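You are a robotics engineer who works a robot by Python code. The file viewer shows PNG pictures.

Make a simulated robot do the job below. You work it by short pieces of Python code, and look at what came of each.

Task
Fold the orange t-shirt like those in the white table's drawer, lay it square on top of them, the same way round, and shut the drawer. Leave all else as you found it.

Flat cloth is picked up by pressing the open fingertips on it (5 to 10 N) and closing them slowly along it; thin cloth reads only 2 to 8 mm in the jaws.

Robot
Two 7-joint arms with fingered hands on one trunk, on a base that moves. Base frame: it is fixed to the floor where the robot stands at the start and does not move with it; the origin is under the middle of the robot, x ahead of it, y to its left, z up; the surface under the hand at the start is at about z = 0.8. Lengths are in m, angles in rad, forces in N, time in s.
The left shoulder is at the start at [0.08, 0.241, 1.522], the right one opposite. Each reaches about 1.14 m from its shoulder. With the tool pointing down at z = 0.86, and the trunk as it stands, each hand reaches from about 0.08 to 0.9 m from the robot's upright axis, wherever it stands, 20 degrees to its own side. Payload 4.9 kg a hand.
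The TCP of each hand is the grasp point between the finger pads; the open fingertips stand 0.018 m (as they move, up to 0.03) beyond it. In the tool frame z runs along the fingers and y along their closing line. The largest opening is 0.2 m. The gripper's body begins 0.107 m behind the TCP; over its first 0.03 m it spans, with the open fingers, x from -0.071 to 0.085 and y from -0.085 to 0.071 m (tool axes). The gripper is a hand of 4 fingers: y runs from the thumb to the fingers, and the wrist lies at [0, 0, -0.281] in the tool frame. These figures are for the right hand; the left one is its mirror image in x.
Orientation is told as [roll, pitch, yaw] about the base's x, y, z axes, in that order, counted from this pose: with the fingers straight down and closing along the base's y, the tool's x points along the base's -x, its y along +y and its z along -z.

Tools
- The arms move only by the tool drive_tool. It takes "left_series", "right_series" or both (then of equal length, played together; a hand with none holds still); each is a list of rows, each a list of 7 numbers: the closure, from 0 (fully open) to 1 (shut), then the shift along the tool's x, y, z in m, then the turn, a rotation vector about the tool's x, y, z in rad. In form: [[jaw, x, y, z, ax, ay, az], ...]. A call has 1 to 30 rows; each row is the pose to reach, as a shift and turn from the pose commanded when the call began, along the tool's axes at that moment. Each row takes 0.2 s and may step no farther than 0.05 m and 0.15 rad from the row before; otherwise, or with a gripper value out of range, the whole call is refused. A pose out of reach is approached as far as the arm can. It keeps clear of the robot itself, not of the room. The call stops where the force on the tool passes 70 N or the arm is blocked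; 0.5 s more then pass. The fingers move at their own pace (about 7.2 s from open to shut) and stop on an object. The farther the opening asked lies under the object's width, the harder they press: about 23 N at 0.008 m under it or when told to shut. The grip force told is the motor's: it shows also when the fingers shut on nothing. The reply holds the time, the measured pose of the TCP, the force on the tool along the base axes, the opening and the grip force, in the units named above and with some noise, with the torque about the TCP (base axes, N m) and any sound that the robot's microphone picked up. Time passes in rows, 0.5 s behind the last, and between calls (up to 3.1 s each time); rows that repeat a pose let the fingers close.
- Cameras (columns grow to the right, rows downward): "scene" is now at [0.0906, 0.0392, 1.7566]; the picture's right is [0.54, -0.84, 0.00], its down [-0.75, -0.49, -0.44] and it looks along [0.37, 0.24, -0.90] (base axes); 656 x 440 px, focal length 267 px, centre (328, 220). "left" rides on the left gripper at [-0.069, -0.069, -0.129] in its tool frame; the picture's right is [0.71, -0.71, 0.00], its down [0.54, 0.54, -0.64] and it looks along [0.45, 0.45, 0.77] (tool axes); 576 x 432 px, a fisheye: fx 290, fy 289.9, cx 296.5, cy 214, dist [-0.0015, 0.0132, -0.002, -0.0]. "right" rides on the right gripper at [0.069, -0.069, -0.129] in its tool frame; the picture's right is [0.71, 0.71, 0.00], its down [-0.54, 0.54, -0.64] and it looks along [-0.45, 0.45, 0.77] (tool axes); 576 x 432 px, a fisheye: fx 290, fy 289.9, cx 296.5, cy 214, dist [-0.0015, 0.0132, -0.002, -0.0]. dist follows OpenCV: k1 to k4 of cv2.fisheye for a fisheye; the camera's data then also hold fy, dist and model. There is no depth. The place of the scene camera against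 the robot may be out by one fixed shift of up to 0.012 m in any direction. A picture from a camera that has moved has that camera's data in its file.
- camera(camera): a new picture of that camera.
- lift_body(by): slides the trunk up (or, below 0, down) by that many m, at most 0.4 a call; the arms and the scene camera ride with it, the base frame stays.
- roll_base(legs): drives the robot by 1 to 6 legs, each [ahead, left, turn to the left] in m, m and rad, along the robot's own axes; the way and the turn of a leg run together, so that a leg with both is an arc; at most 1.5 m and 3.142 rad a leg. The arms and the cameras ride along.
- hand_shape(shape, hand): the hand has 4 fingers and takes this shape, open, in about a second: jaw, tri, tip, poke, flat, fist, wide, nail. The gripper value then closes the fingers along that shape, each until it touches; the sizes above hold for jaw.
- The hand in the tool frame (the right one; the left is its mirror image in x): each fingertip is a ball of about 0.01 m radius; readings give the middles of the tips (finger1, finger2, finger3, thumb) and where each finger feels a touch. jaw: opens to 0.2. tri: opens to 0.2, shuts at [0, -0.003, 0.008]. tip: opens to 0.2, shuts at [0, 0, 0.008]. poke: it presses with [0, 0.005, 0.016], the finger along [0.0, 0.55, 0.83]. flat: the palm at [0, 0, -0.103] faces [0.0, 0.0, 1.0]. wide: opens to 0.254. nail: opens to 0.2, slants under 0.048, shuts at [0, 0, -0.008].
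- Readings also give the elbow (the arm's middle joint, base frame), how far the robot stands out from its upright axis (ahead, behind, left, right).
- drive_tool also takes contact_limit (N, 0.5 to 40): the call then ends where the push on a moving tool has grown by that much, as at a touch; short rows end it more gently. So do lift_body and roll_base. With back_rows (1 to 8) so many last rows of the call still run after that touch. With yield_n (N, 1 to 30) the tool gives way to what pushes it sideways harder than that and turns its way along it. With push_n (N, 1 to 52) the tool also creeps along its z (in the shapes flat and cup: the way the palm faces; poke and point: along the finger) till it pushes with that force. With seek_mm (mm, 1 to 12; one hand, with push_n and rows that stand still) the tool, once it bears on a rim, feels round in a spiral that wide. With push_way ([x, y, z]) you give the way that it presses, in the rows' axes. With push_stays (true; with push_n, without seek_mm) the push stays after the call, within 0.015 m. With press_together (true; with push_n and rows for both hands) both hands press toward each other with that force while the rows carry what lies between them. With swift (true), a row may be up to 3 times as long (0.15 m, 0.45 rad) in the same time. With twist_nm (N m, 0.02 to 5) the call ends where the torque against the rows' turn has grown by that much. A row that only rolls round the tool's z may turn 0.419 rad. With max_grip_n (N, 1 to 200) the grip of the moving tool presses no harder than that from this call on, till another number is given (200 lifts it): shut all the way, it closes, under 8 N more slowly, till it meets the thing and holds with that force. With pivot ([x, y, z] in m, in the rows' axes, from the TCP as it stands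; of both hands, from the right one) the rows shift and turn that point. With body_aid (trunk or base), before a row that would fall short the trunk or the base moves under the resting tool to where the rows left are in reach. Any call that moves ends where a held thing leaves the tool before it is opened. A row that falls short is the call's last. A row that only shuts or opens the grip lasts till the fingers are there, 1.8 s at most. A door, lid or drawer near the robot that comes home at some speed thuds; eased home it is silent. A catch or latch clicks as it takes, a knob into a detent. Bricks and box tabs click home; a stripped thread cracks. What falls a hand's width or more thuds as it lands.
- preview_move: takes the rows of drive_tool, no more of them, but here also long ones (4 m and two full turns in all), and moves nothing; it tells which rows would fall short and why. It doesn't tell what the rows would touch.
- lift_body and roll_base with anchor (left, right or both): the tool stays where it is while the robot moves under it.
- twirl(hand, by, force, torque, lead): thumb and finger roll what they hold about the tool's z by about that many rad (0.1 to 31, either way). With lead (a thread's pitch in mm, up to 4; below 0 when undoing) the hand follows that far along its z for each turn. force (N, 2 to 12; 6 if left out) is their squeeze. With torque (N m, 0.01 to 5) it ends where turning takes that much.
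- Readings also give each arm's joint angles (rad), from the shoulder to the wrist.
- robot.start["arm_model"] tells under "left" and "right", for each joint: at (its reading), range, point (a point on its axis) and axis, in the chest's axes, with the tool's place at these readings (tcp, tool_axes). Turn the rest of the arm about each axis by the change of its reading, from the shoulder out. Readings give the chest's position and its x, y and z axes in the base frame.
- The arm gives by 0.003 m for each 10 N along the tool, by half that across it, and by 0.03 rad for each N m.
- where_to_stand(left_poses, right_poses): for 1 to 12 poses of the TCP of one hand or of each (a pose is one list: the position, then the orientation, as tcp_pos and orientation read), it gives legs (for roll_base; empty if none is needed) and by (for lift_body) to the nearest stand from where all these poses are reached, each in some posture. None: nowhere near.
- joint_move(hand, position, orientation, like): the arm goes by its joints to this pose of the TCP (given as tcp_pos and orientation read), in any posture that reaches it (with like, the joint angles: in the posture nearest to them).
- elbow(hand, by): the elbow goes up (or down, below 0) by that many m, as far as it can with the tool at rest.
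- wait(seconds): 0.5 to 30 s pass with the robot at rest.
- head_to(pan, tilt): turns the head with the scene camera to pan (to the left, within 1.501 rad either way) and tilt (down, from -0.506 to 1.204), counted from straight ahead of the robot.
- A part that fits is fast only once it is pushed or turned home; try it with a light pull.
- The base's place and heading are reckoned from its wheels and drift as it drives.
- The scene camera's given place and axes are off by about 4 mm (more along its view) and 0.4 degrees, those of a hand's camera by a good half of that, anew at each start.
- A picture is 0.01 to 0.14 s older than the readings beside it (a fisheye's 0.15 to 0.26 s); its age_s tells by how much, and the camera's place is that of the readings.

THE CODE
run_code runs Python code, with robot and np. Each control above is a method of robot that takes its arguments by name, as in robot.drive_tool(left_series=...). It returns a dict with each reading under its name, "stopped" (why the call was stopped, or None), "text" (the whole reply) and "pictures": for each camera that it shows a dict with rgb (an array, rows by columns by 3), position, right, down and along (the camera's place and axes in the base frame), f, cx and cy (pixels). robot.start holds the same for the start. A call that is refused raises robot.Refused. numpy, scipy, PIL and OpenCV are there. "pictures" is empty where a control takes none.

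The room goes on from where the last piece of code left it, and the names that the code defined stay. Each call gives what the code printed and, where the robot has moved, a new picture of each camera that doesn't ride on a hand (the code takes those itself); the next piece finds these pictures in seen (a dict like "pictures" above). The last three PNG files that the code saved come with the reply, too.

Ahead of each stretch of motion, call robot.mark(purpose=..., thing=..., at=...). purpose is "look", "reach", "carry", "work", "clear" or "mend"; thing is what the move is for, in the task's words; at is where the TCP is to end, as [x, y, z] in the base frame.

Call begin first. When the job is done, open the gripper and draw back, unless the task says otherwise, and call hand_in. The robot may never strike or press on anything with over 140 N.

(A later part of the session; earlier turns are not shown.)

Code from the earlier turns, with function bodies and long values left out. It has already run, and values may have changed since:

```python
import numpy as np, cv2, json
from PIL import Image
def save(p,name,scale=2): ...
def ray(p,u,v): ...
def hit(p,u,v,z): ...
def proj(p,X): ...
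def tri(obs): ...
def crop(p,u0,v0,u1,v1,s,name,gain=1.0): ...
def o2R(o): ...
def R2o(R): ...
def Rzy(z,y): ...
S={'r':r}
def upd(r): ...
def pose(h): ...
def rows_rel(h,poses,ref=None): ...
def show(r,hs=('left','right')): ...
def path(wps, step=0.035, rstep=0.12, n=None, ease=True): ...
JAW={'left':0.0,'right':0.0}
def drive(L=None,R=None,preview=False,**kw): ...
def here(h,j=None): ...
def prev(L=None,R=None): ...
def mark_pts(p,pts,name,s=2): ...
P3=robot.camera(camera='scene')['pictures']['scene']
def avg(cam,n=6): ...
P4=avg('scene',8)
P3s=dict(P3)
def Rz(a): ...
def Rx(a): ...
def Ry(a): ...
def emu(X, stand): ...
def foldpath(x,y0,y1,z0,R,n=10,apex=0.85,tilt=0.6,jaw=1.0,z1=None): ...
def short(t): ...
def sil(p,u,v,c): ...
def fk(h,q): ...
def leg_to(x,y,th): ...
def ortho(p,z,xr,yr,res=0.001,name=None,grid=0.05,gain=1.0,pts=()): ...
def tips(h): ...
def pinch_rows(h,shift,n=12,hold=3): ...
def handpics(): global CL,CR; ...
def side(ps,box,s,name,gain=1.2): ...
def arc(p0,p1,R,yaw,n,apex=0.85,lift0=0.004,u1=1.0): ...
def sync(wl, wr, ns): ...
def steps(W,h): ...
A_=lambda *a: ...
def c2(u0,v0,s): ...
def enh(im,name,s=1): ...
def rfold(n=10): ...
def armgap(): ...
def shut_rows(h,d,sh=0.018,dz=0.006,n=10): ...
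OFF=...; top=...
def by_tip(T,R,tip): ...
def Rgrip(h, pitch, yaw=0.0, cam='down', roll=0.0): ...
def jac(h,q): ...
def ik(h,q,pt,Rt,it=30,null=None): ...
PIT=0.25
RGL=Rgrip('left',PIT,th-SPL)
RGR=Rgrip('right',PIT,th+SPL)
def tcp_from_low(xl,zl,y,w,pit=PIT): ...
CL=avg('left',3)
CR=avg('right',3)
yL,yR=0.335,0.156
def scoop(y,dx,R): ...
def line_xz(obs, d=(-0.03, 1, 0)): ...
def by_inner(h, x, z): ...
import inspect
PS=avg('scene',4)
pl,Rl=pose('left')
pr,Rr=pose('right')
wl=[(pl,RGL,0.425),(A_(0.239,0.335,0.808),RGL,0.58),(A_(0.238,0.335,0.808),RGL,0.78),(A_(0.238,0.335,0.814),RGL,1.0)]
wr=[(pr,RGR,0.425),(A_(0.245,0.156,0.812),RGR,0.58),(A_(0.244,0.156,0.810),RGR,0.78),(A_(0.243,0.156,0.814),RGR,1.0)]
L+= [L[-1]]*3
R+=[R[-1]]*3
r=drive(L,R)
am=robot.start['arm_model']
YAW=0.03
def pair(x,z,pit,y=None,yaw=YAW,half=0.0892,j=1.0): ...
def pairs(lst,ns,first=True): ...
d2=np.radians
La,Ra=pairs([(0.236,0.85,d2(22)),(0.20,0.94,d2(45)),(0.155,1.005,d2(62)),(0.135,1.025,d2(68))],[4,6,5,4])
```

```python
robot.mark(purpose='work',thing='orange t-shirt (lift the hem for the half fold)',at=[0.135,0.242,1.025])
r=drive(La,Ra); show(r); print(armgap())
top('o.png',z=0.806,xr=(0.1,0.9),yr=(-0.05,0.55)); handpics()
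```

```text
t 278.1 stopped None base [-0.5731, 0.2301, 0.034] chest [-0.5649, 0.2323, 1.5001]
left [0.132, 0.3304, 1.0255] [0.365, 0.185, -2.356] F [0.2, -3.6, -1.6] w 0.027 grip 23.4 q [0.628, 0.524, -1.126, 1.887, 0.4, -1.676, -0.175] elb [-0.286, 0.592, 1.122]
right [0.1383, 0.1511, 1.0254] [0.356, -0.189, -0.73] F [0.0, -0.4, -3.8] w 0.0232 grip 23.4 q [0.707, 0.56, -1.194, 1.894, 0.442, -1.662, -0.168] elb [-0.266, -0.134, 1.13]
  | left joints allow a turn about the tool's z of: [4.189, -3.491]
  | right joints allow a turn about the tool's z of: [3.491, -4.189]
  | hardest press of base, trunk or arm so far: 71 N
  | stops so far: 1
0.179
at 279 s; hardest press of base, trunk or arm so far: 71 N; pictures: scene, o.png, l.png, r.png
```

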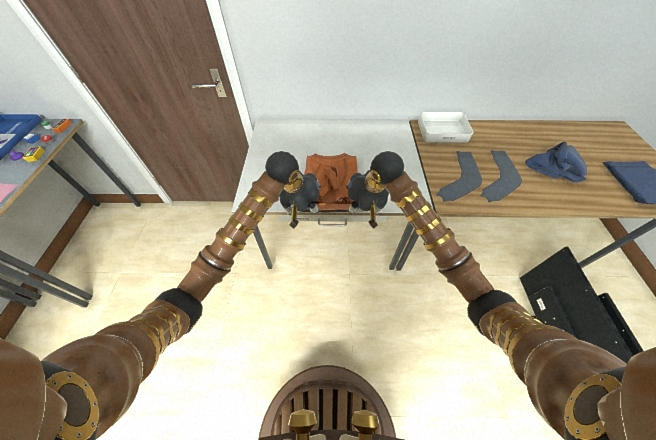

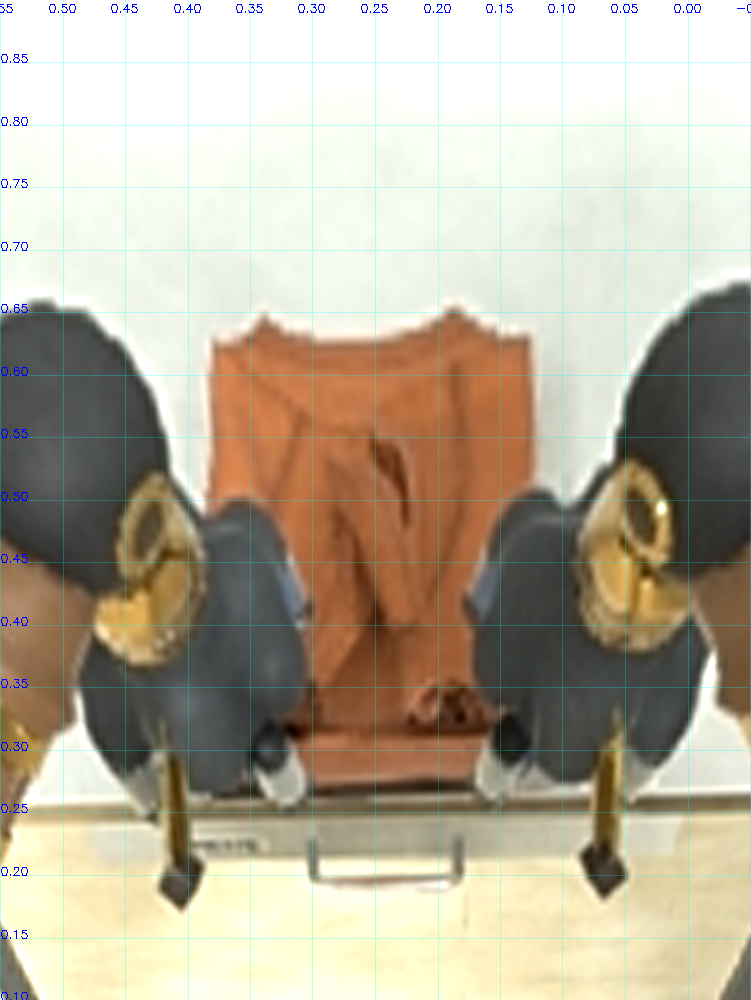

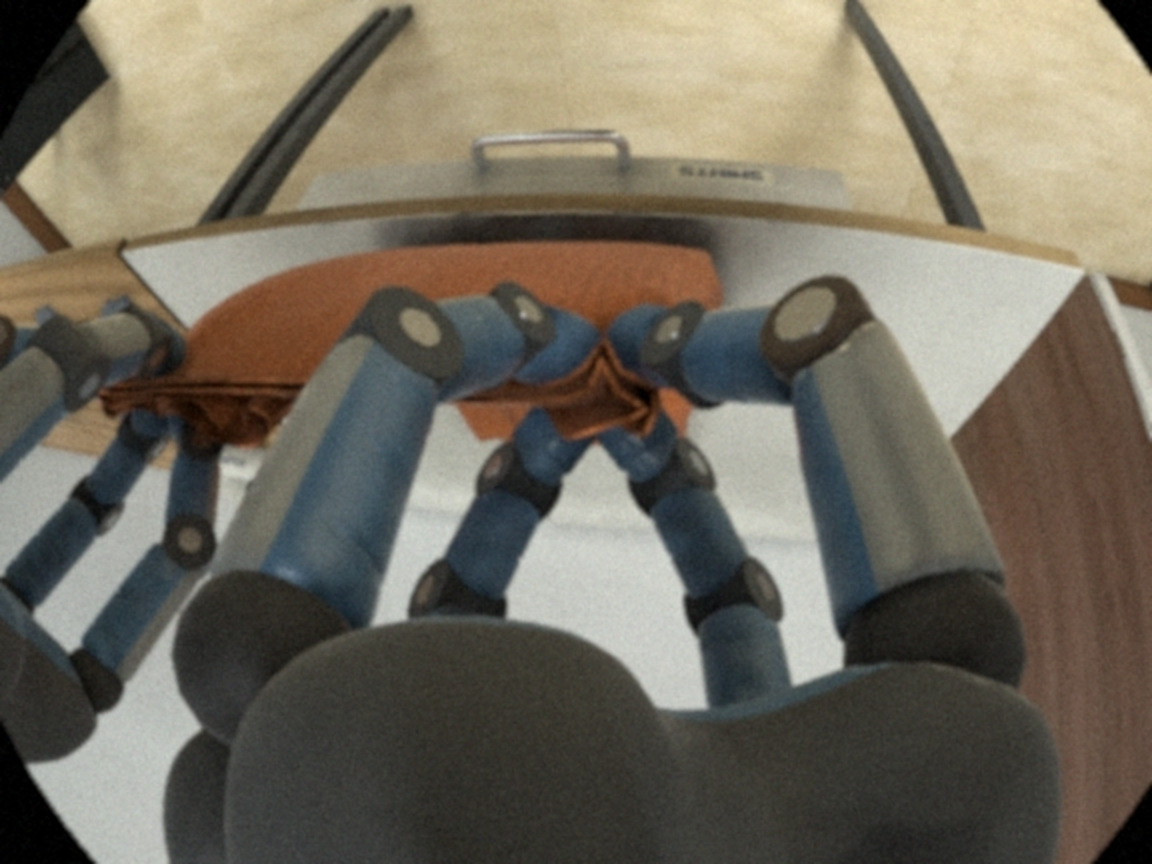

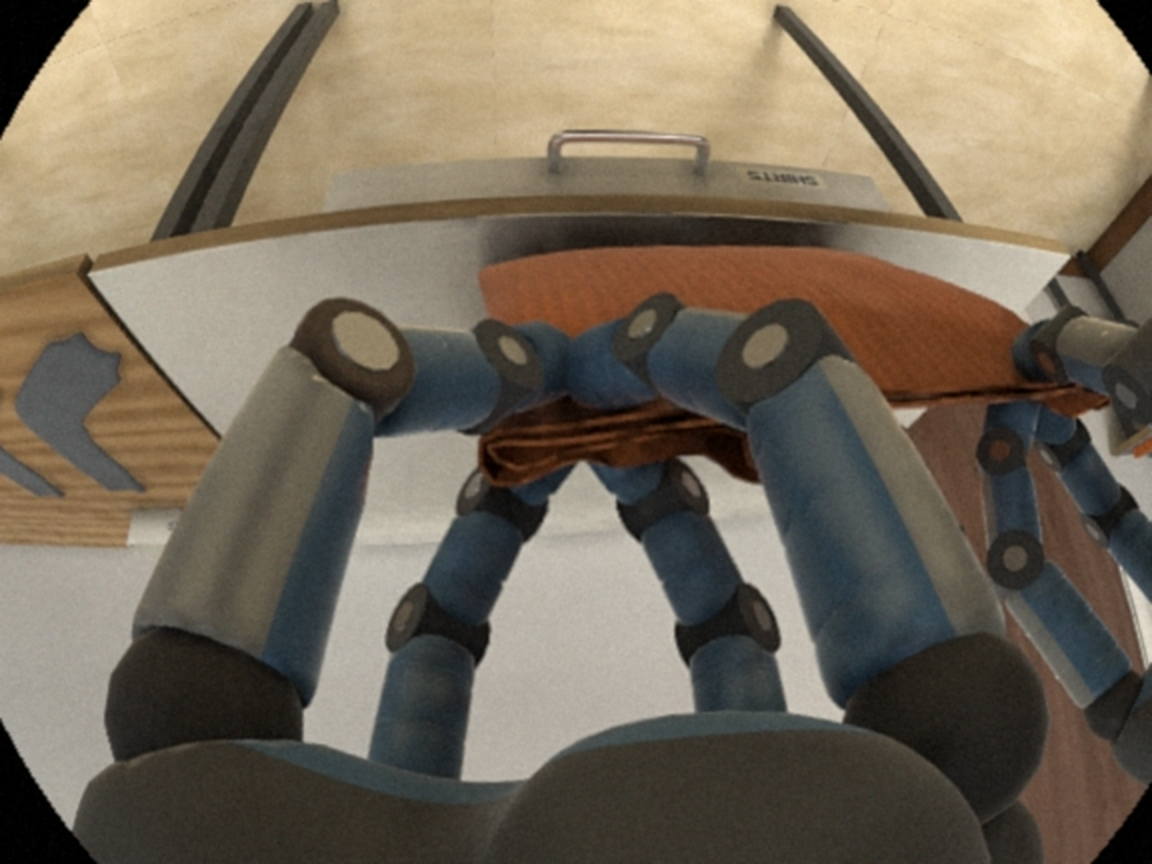

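```python
for bx in (-0.36,-0.32):
    st=(bx,0.238,0.034,1.5)
    L1=emu([here('left')],st); R1=emu([here('right')],st)
    Lc,Rc=pairs([(0.45,1.0,d2(100)),(0.53,0.93,d2(112)),(0.60,0.85,d2(120))],[3,3],first=False)
    st2=(-0.07,0.247,0.034,1.5)
    print(bx,prev(L1+emu(Lc,st2),R1+emu(Rc,st2)).split('fingertips')[0])
print(S['r']['text'])
```

```text
-0.36 every row is in reach
left 
-0.32 every row is in reach
left 
time_s: 278.1
left_tcp_pos: [0.132, 0.3304, 1.0255]
left_orientation: [0.365, 0.185, -2.356]
left_wrist_force: [0.2, -3.6, -1.6]
left_wrist_torque: [0.24, -0.11, 0.25]
left_width: 0.027
left_finger_force: 23.4
left_shape: jaw
left_fingertips: [[-0.0129, -0.002, 0.0032], [0.0019, 0.0135, 0.0031], [0.0091, 0.0011, 0.0023], [0.0001, -0.0182, 0.0034]]
left_joint angles: [0.628, 0.524, -1.126, 1.887, 0.4, -1.676, -0.175]
left_elbow: [-0.286, 0.592, 1.122]
right_tcp_pos: [0.1383, 0.1511, 1.0254]
right_orientation: [0.356, -0.189, -0.73]
right_wrist_force: [0.0, -0.4, -3.8]
right_wrist_torque: [0.21, 0.15, -0.17]
right_width: 0.0232
right_finger_force: 23.4
right_shape: jaw
right_fingertips: [[0.0103, -0.0041, 0.0021], [-0.0017, 0.0125, 0.0031], [-0.0126, 0.002, 0.0028], [0.0002, -0.015, 0.005]]
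right_joint angles: [0.707, 0.56, -1.194, 1.894, 0.442, -1.662, -0.168]
right_elbow: [-0.266, -0.134, 1.13]
left joints allow a turn about the tool's z of: [4.189, -3.491]
right joints allow a turn about the tool's z of: [3.491, -4.189]
trunk travel left (down, up): [-0.519, 0.321]
robot x, y, heading: [-0.5731, 0.2301, 0.034]
stands out: [0.75, 0.3, 0.43, 0.46]
chest position: [-0.5649, 0.2323, 1.5001]
chest axes: [[0.9996, 0.0283, -0.0044], [-0.0283, 0.9996, 0.0002], [0.0044, 0.0, 1.0]]
head pan, tilt: [-0.002, 0.949]
hardest press of base, trunk or arm so far: 71 N
stops so far: 1
at 279 s; hardest press of base, trunk or arm so far: 71 N; pictures: scene
```

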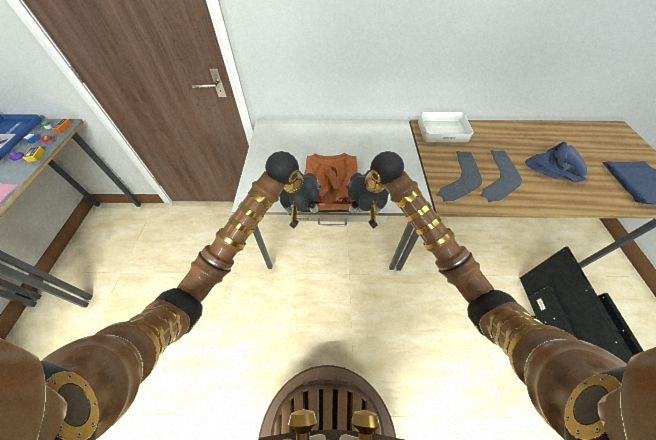

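```python
robot.mark(purpose='work',thing='orange t-shirt (fold the hem over to the collar)',at=[0.60,0.254,0.85])
r=upd(robot.roll_base(legs=[[0.26,0,0]],anchor='both')); show(r)
if not r['stopped']:
    r=upd(robot.roll_base(legs=[[0.23,0,0]])); show(r)
print(armgap())
top('o.png',z=0.806,xr=(0.1,0.9),yr=(-0.05,0.55)); handpics()
```

```text
t 282.2 stopped None base [-0.4368, 0.2367, 0.028] chest [-0.4324, 0.2361, 1.5006]
left [0.1294, 0.332, 1.0264] [0.365, 0.185, -2.354] F [-0.1, -3.0, -2.2] w 0.027 grip 23.1 q [1.016, 0.157, -1.412, 2.229, 0.133, -1.838, -0.358] elb [-0.29, 0.525, 1.06]
right [0.1357, 0.1529, 1.0257] [0.358, -0.187, -0.726] F [-1.8, -1.9, -3.8] w 0.0232 grip 22.9 q [1.147, 0.269, -1.56, 2.238, 0.229, -1.82, -0.276] elb [-0.26, -0.091, 1.07]
  | hardest press of base, trunk or arm so far: 71 N
  | stops so far: 1
  | cut short: leg 1
t 284.8 stopped None base [-0.2101, 0.2438, 0.029] chest [-0.2046, 0.244, 1.5005]
left [0.3568, 0.3408, 1.0255] [0.363, 0.185, -2.353] F [0.0, -2.9, -1.3] w 0.027 grip 23.3 q [1.012, 0.159, -1.41, 2.227, 0.134, -1.838, -0.356] elb [-0.064, 0.534, 1.06]
right [0.3635, 0.1615, 1.0246] [0.356, -0.187, -0.724] F [-0.3, 0.4, -3.9] w 0.0232 grip 23.0 q [1.145, 0.269, -1.557, 2.236, 0.23, -1.82, -0.276] elb [-0.033, -0.083, 1.07]
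  | hardest press of base, trunk or arm so far: 71 N
  | stops so far: 1
0.18
at 286 s; hardest press of base, trunk or arm so far: 71 N; pictures: scene, o.png, l.png, r.png
```

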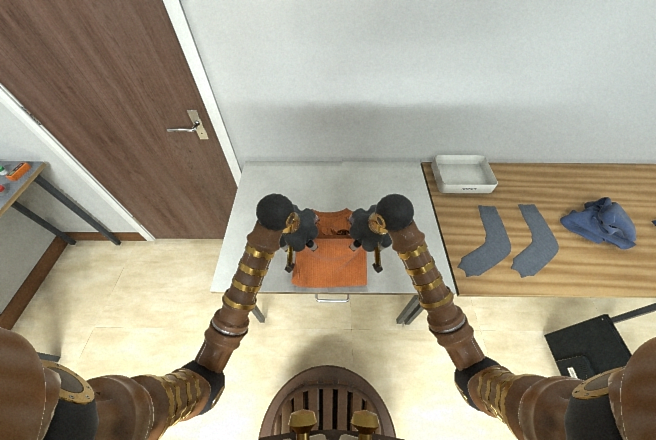

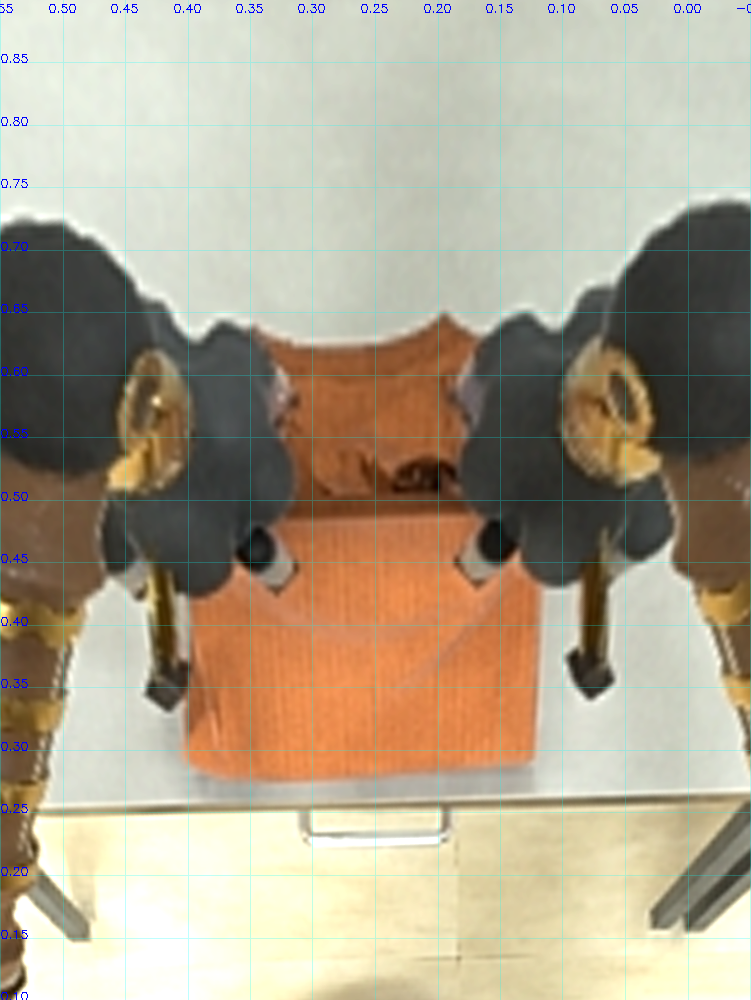

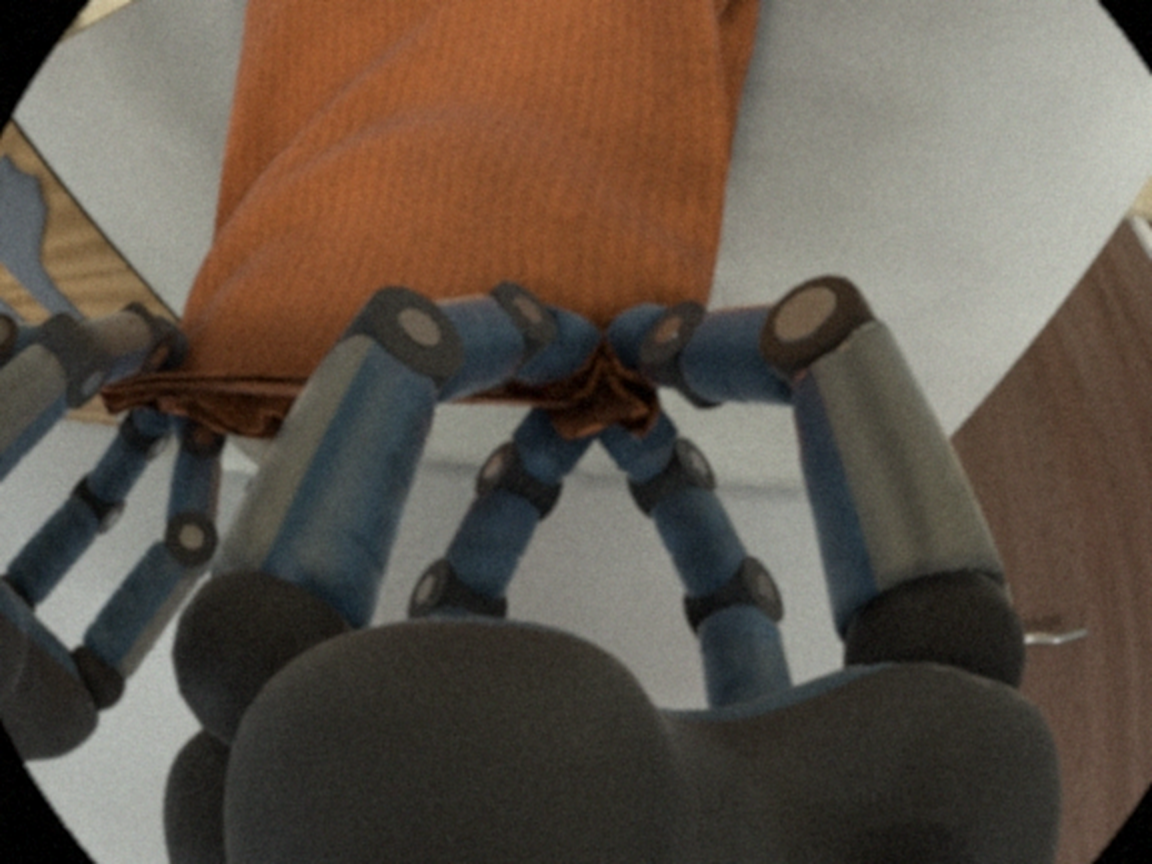

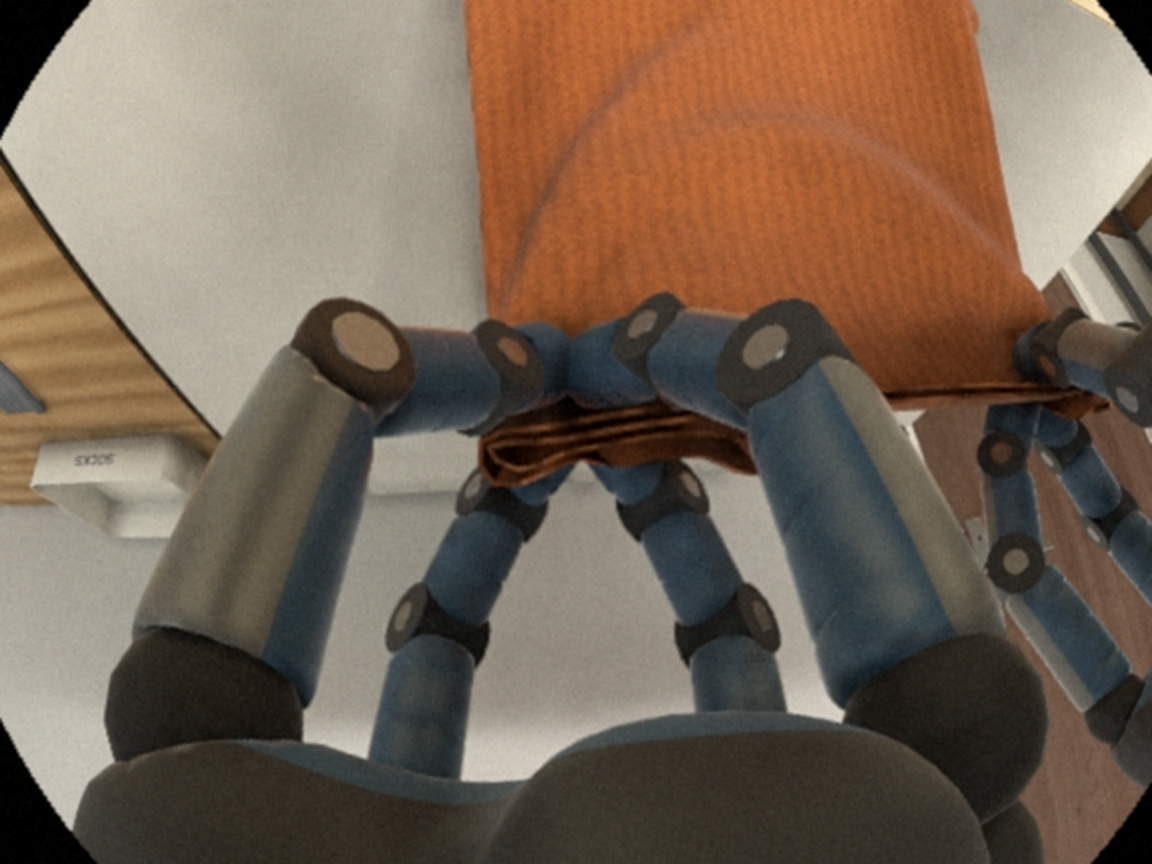

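```python
import os
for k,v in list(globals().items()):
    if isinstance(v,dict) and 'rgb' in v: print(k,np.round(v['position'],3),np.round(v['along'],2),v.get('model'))
print(sorted([(f,os.path.getmtime(f)) for f in os.listdir('.') if f.endswith('.png')],key=lambda a:a[1]))
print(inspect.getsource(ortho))
```

```text
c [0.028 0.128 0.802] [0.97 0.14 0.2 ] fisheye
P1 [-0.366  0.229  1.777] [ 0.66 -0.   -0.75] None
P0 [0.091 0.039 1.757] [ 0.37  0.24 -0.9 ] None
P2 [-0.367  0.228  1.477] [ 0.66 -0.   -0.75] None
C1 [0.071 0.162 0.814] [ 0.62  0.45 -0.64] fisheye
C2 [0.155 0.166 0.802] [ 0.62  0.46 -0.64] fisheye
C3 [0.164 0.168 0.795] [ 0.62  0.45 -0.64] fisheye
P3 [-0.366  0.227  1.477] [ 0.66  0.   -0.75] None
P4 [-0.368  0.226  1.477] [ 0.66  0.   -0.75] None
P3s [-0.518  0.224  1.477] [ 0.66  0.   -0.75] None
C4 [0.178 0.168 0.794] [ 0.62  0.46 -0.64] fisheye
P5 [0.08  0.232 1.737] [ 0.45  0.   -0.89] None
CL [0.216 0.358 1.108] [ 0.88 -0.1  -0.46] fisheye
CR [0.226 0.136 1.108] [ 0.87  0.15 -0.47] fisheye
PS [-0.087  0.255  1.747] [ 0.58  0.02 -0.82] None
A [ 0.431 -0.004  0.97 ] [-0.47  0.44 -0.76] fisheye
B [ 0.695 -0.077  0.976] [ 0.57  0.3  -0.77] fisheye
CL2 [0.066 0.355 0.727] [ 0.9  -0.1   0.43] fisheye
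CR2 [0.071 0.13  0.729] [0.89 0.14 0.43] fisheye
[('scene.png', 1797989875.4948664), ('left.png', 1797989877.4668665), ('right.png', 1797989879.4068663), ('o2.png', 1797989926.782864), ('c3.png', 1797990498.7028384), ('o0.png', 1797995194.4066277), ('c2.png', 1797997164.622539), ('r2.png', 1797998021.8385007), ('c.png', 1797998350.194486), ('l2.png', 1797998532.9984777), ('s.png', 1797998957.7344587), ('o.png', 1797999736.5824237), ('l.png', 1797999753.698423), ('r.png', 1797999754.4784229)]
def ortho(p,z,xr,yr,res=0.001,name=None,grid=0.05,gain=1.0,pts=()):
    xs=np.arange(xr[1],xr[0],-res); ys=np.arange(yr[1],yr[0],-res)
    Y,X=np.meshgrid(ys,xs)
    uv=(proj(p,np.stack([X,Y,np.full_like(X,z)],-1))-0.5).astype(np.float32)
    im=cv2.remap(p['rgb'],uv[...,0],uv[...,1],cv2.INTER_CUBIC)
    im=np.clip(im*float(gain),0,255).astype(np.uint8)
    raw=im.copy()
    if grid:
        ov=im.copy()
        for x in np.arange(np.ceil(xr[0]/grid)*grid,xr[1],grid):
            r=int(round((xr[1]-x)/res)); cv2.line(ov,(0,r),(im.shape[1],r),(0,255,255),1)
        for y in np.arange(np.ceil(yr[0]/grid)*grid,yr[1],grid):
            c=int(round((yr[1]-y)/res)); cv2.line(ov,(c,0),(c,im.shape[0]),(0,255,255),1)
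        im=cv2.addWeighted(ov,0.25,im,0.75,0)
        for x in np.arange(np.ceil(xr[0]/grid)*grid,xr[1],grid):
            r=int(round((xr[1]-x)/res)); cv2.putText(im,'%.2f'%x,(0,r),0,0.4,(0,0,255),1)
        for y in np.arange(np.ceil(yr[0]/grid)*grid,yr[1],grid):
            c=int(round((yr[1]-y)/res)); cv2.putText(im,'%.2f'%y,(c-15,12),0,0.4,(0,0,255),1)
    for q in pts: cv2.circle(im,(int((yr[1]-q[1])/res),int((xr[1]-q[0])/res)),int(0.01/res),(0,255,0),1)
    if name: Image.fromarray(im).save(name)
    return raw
at 286 s; hardest press of base, trunk or arm so far: 71 N; pictures: none, as the robot has not moved
```

```python
a=ortho(P3s,0.71,(-0.15,0.4),(-0.08,0.55),res=0.0007,gain=1.15,grid=0.05,name='o2.png')
side([P3s],(250,150,410,260),7,'c2.png',gain=1.1)
side([P4,P3],(250,170,410,300),4,'c3.png',gain=1.1)
```

```text
at 286 s; hardest press of base, trunk or arm so far: 71 N; pictures: o2.png, c2.png, c3.png
```

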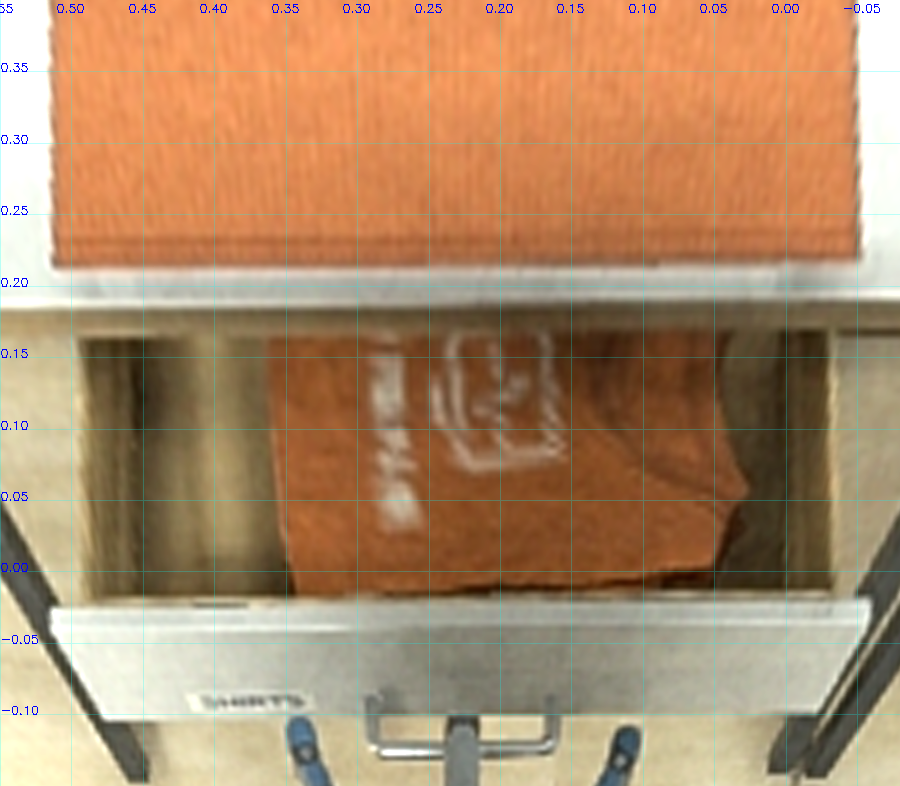

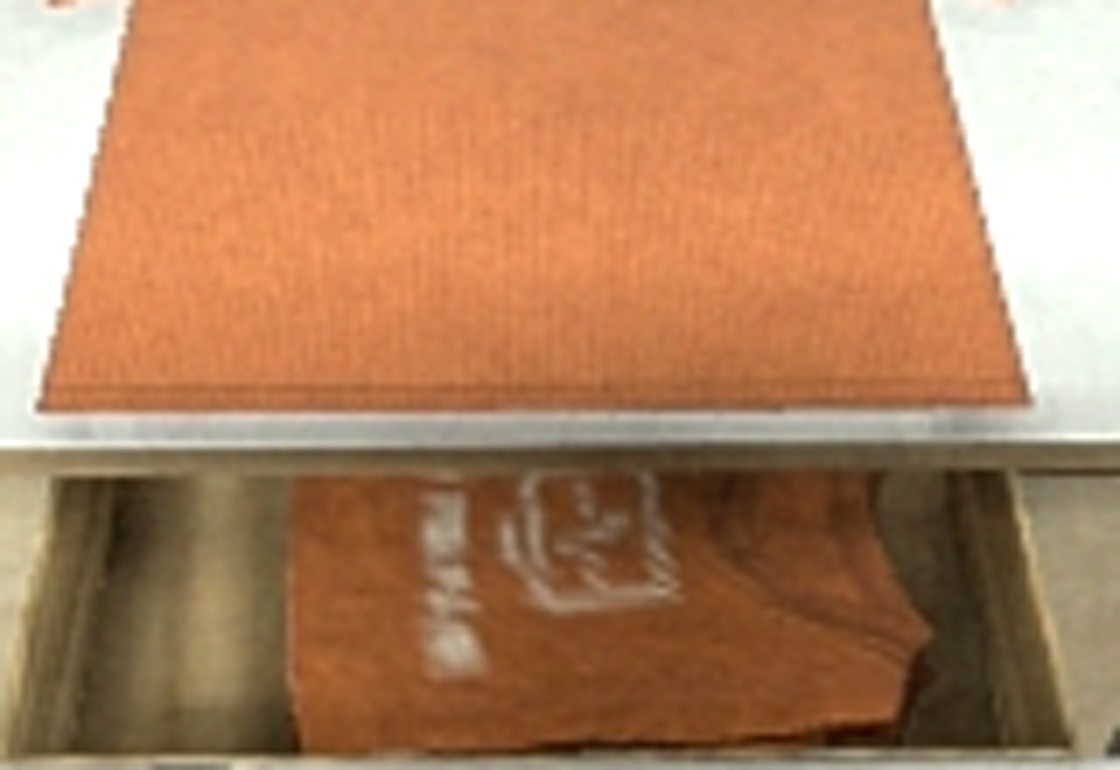

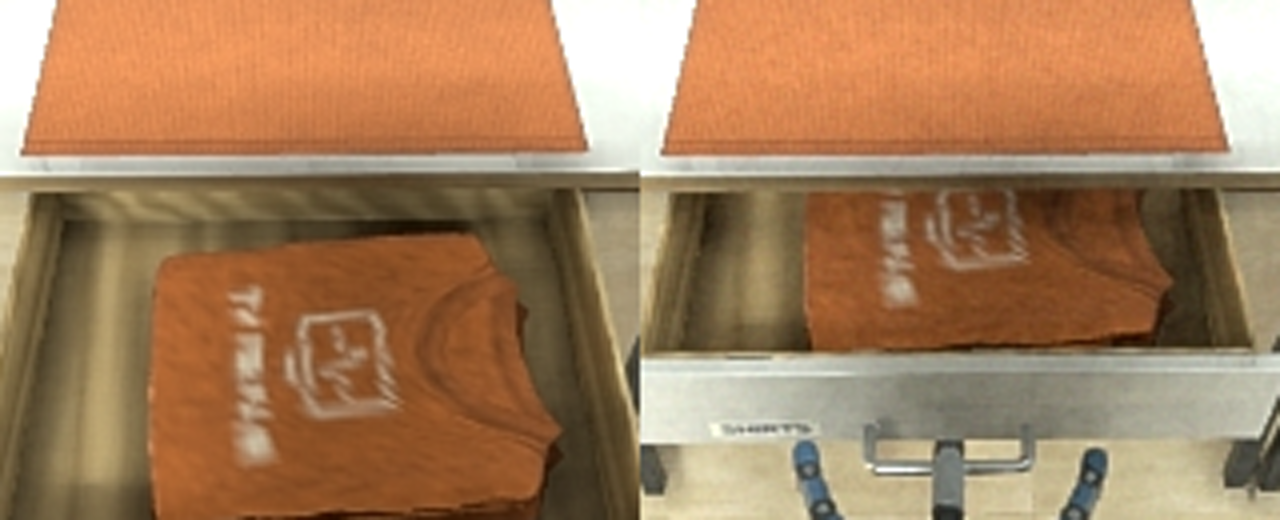

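```python
Lb,Rb=pairs([dict(x=0.41,z=1.018,pit=d2(86),y=0.254),dict(x=0.465,z=0.99,pit=d2(102),y=0.257)],[5,5])
print(steps(Lb,'left'),steps(Rb,'right'))
r=drive(Lb,Rb); show(r)
if not r['stopped']:
    r=upd(robot.roll_base(legs=[[0.14,0,0]],anchor='both')); show(r)
print(armgap())
top('o.png',z=0.806,xr=(0.1,0.9),yr=(-0.05,0.55)); handpics()
```

```text
(np.float64(0.016), 0.063) (np.float64(0.016), 0.062)
t 289.4 stopped None base [-0.2102, 0.2438, 0.029] chest [-0.2024, 0.2443, 1.5004]
left [0.4614, 0.3461, 0.9891] [-0.04, -0.251, -2.342] F [1.7, -1.7, -1.2] w 0.027 grip 22.1 q [0.482, 0.806, -1.138, 1.454, 0.99, -1.848, -0.047] elb [0.172, 0.619, 1.204]
right [0.4674, 0.1681, 0.9897] [-0.049, 0.241, -0.74] F [-2.7, 1.1, -2.7] w 0.0232 grip 23.2 q [0.518, 0.824, -1.175, 1.463, 1.005, -1.845, -0.049] elb [0.195, -0.119, 1.209]
  | left joints allow a turn about the tool's z of: [2.967, -3.142]
  | right joints allow a turn about the tool's z of: [3.142, -2.967]
  | hardest press of base, trunk or arm so far: 71 N
  | stops so far: 1
t 292.9 stopped None base [-0.0705, 0.2474, 0.034] chest [-0.0621, 0.25, 1.5007]
left [0.4631, 0.349, 0.9894] [-0.04, -0.251, -2.339] F [1.9, -2.4, -2.4] w 0.027 grip 23.1 q [0.74, 0.572, -1.302, 1.887, 0.878, -2.009, 0.087] elb [0.21, 0.641, 1.131]
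right [0.4692, 0.1708, 0.9899] [-0.052, 0.246, -0.74] F [-2.1, 0.0, -2.4] w 0.0232 grip 23.1 q [0.785, 0.6, -1.342, 1.894, 0.904, -2.004, 0.093] elb [0.238, -0.136, 1.137]
  | hardest press of base, trunk or arm so far: 71 N
  | stops so far: 1
0.178
at 293 s; hardest press of base, trunk or arm so far: 71 N; pictures: scene, o.png, l.png, r.png
```

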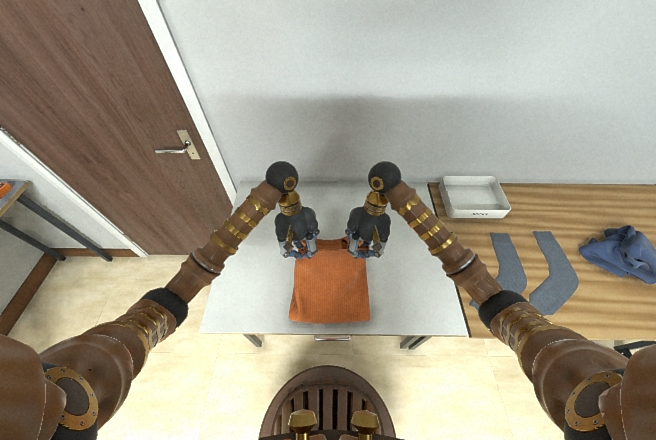

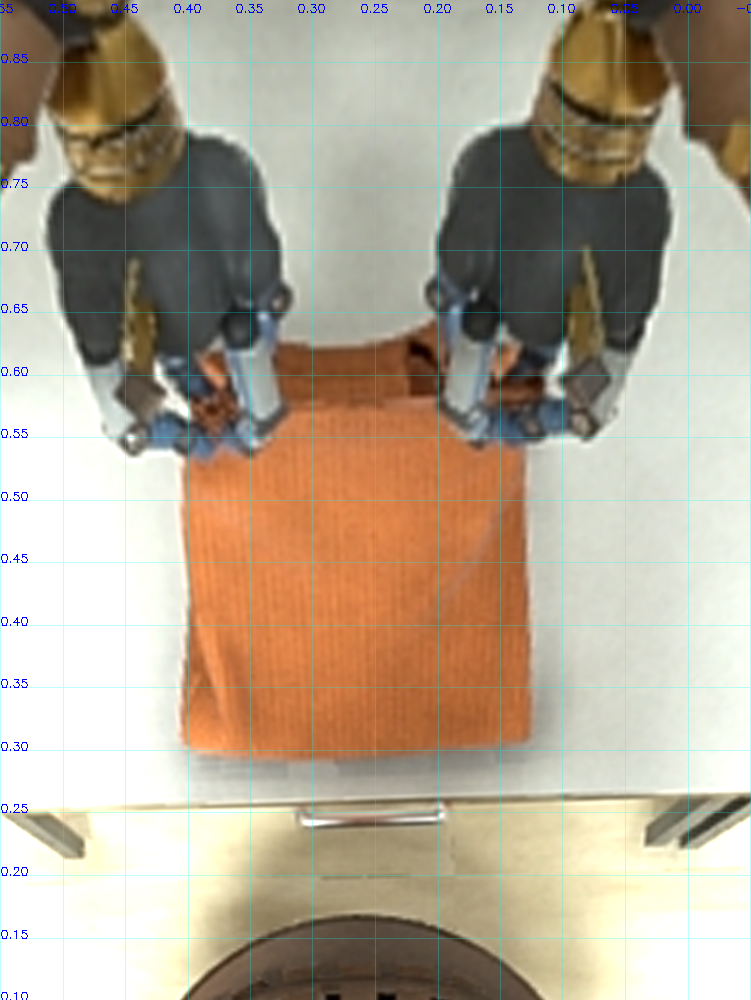

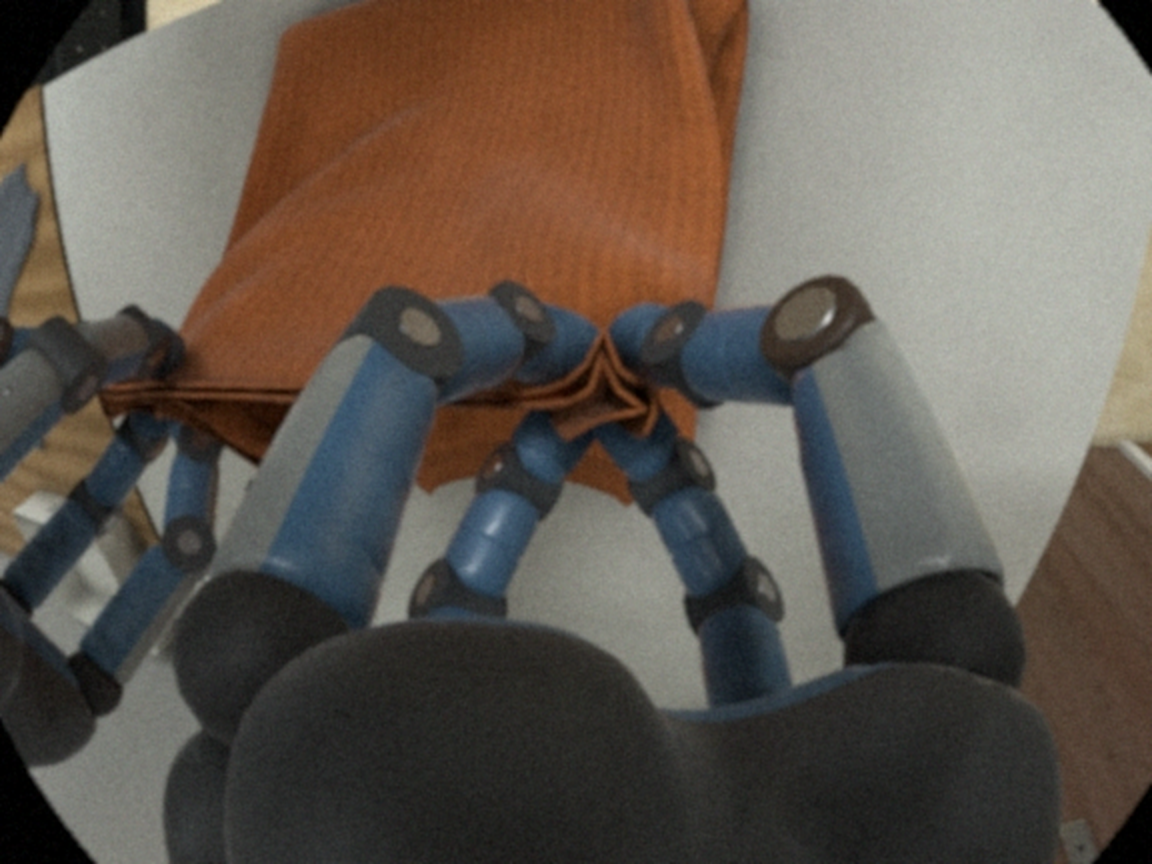

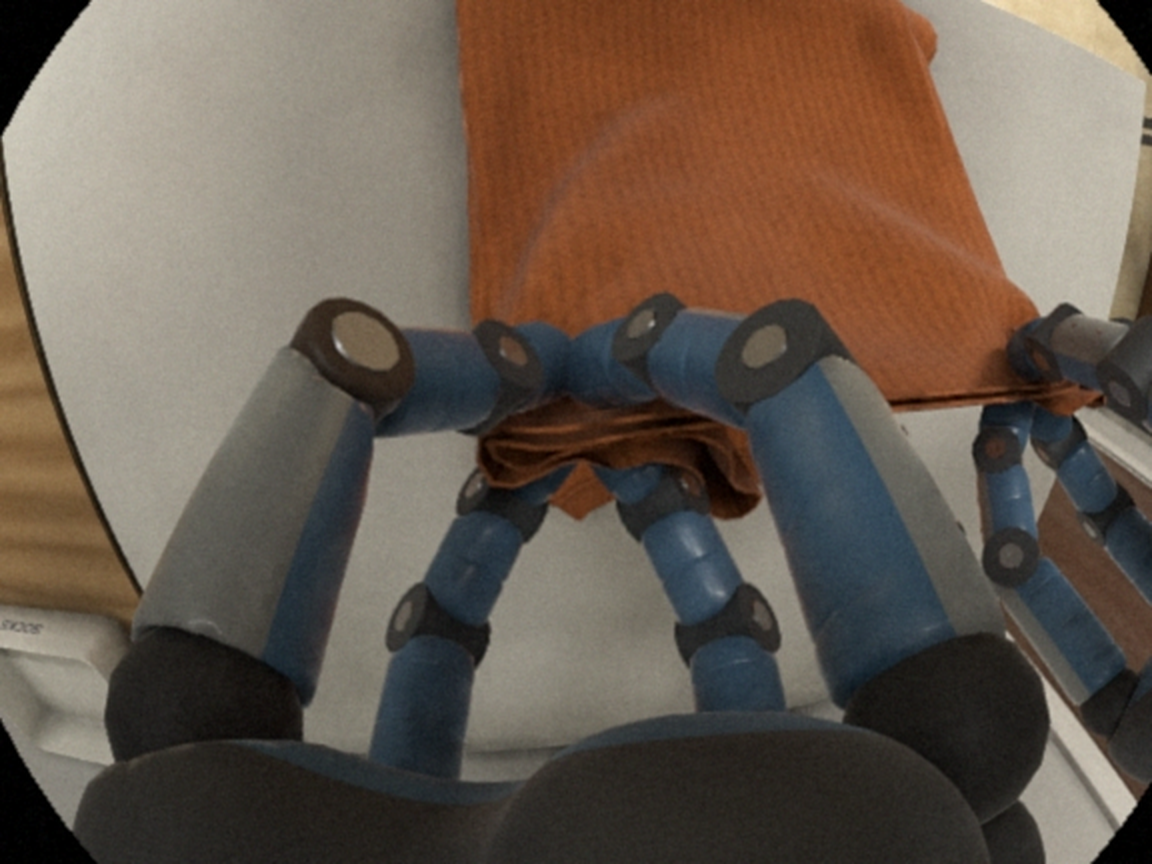

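```python
print(hit(CR,582/2,520/2,0.804),hit(CL,430/2,494/2,0.804),hit(CL,629/2,506/2,0.804),'mid',hit(CL,510/2,478/2,0.804),'left edge',hit(CL,697/2,440/2,0.808))
print(tri([(CR,582/2,520/2),(CL,430/2,494/2)]))
Lc,Rc=pairs([dict(x=0.525,z=0.935,pit=d2(111),y=0.261),dict(x=0.568,z=0.878,pit=d2(119),y=0.263),dict(x=0.583,z=0.846,pit=d2(123),y=0.263)],[5,5,5])
print(steps(Lc,'left'),steps(Rc,'right'));print(prev(Lc,Rc))
```

```text
[0.65180624 0.19518814 0.804     ] [0.64295142 0.20135248 0.804     ] [0.63212266 0.35172597 0.804     ] mid [0.61939993 0.2662401  0.804     ] left edge [0.57214276 0.39243582 0.808     ]
(array([0.65394741, 0.1959957 , 0.79530547]), [array([-0.2, -2.4]), array([-0.2,  2.2])])
(np.float64(0.021), 0.032) (np.float64(0.021), 0.031)
every row is in reach
left fingertips at the last pose, as now bent (base frame): [[0.57, 0.344, 0.851], [0.587, 0.344, 0.84], [0.585, 0.359, 0.841], [0.566, 0.364, 0.848]]
right fingertips at the last pose, as now bent (base frame): [[0.576, 0.178, 0.851], [0.592, 0.182, 0.84], [0.592, 0.168, 0.838], [0.573, 0.164, 0.847]]
at 293 s; hardest press of base, trunk or arm so far: 71 N; pictures: scene
```

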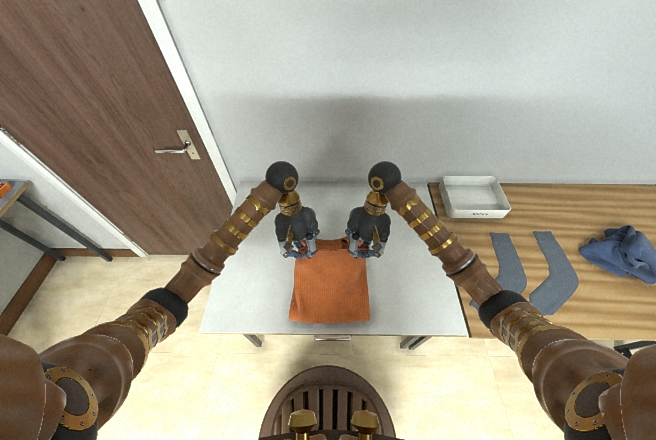

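```python
Lc,Rc=pairs([dict(x=0.525,z=0.935,pit=d2(111),y=0.262),dict(x=0.568,z=0.878,pit=d2(119),y=0.264),dict(x=0.583,z=0.846,pit=d2(123),y=0.264)],[5,5,5])
r=drive(Lc,Rc); show(r); print(armgap())
top('o.png',z=0.815,xr=(0.1,0.9),yr=(-0.05,0.55)); handpics()
```

```text
t 296.9 stopped None base [-0.0706, 0.2474, 0.034] chest [-0.0606, 0.25, 1.501]
left [0.5802, 0.3534, 0.8464] [-0.332, -0.496, -2.236] F [2.8, -1.4, -1.2] w 0.027 grip 22.9 q [0.19, 0.925, -1.276, 0.675, 1.323, -1.684, -0.332] elb [0.367, 0.536, 1.242]
right [0.5851, 0.1756, 0.846] [-0.335, 0.492, -0.843] F [-1.3, 2.1, -1.2] w 0.0232 grip 22.7 q [0.234, 0.925, -1.311, 0.709, 1.335, -1.686, -0.326] elb [0.383, -0.021, 1.24]
  | left joints allow a turn about the tool's z of: [2.618, -3.316]
  | right joints allow a turn about the tool's z of: [3.316, -2.618]
  | hardest press of base, trunk or arm so far: 71 N
  | stops so far: 1
0.179
at 297 s; hardest press of base, trunk or arm so far: 71 N; pictures: scene, o.png, l.png, r.png
```

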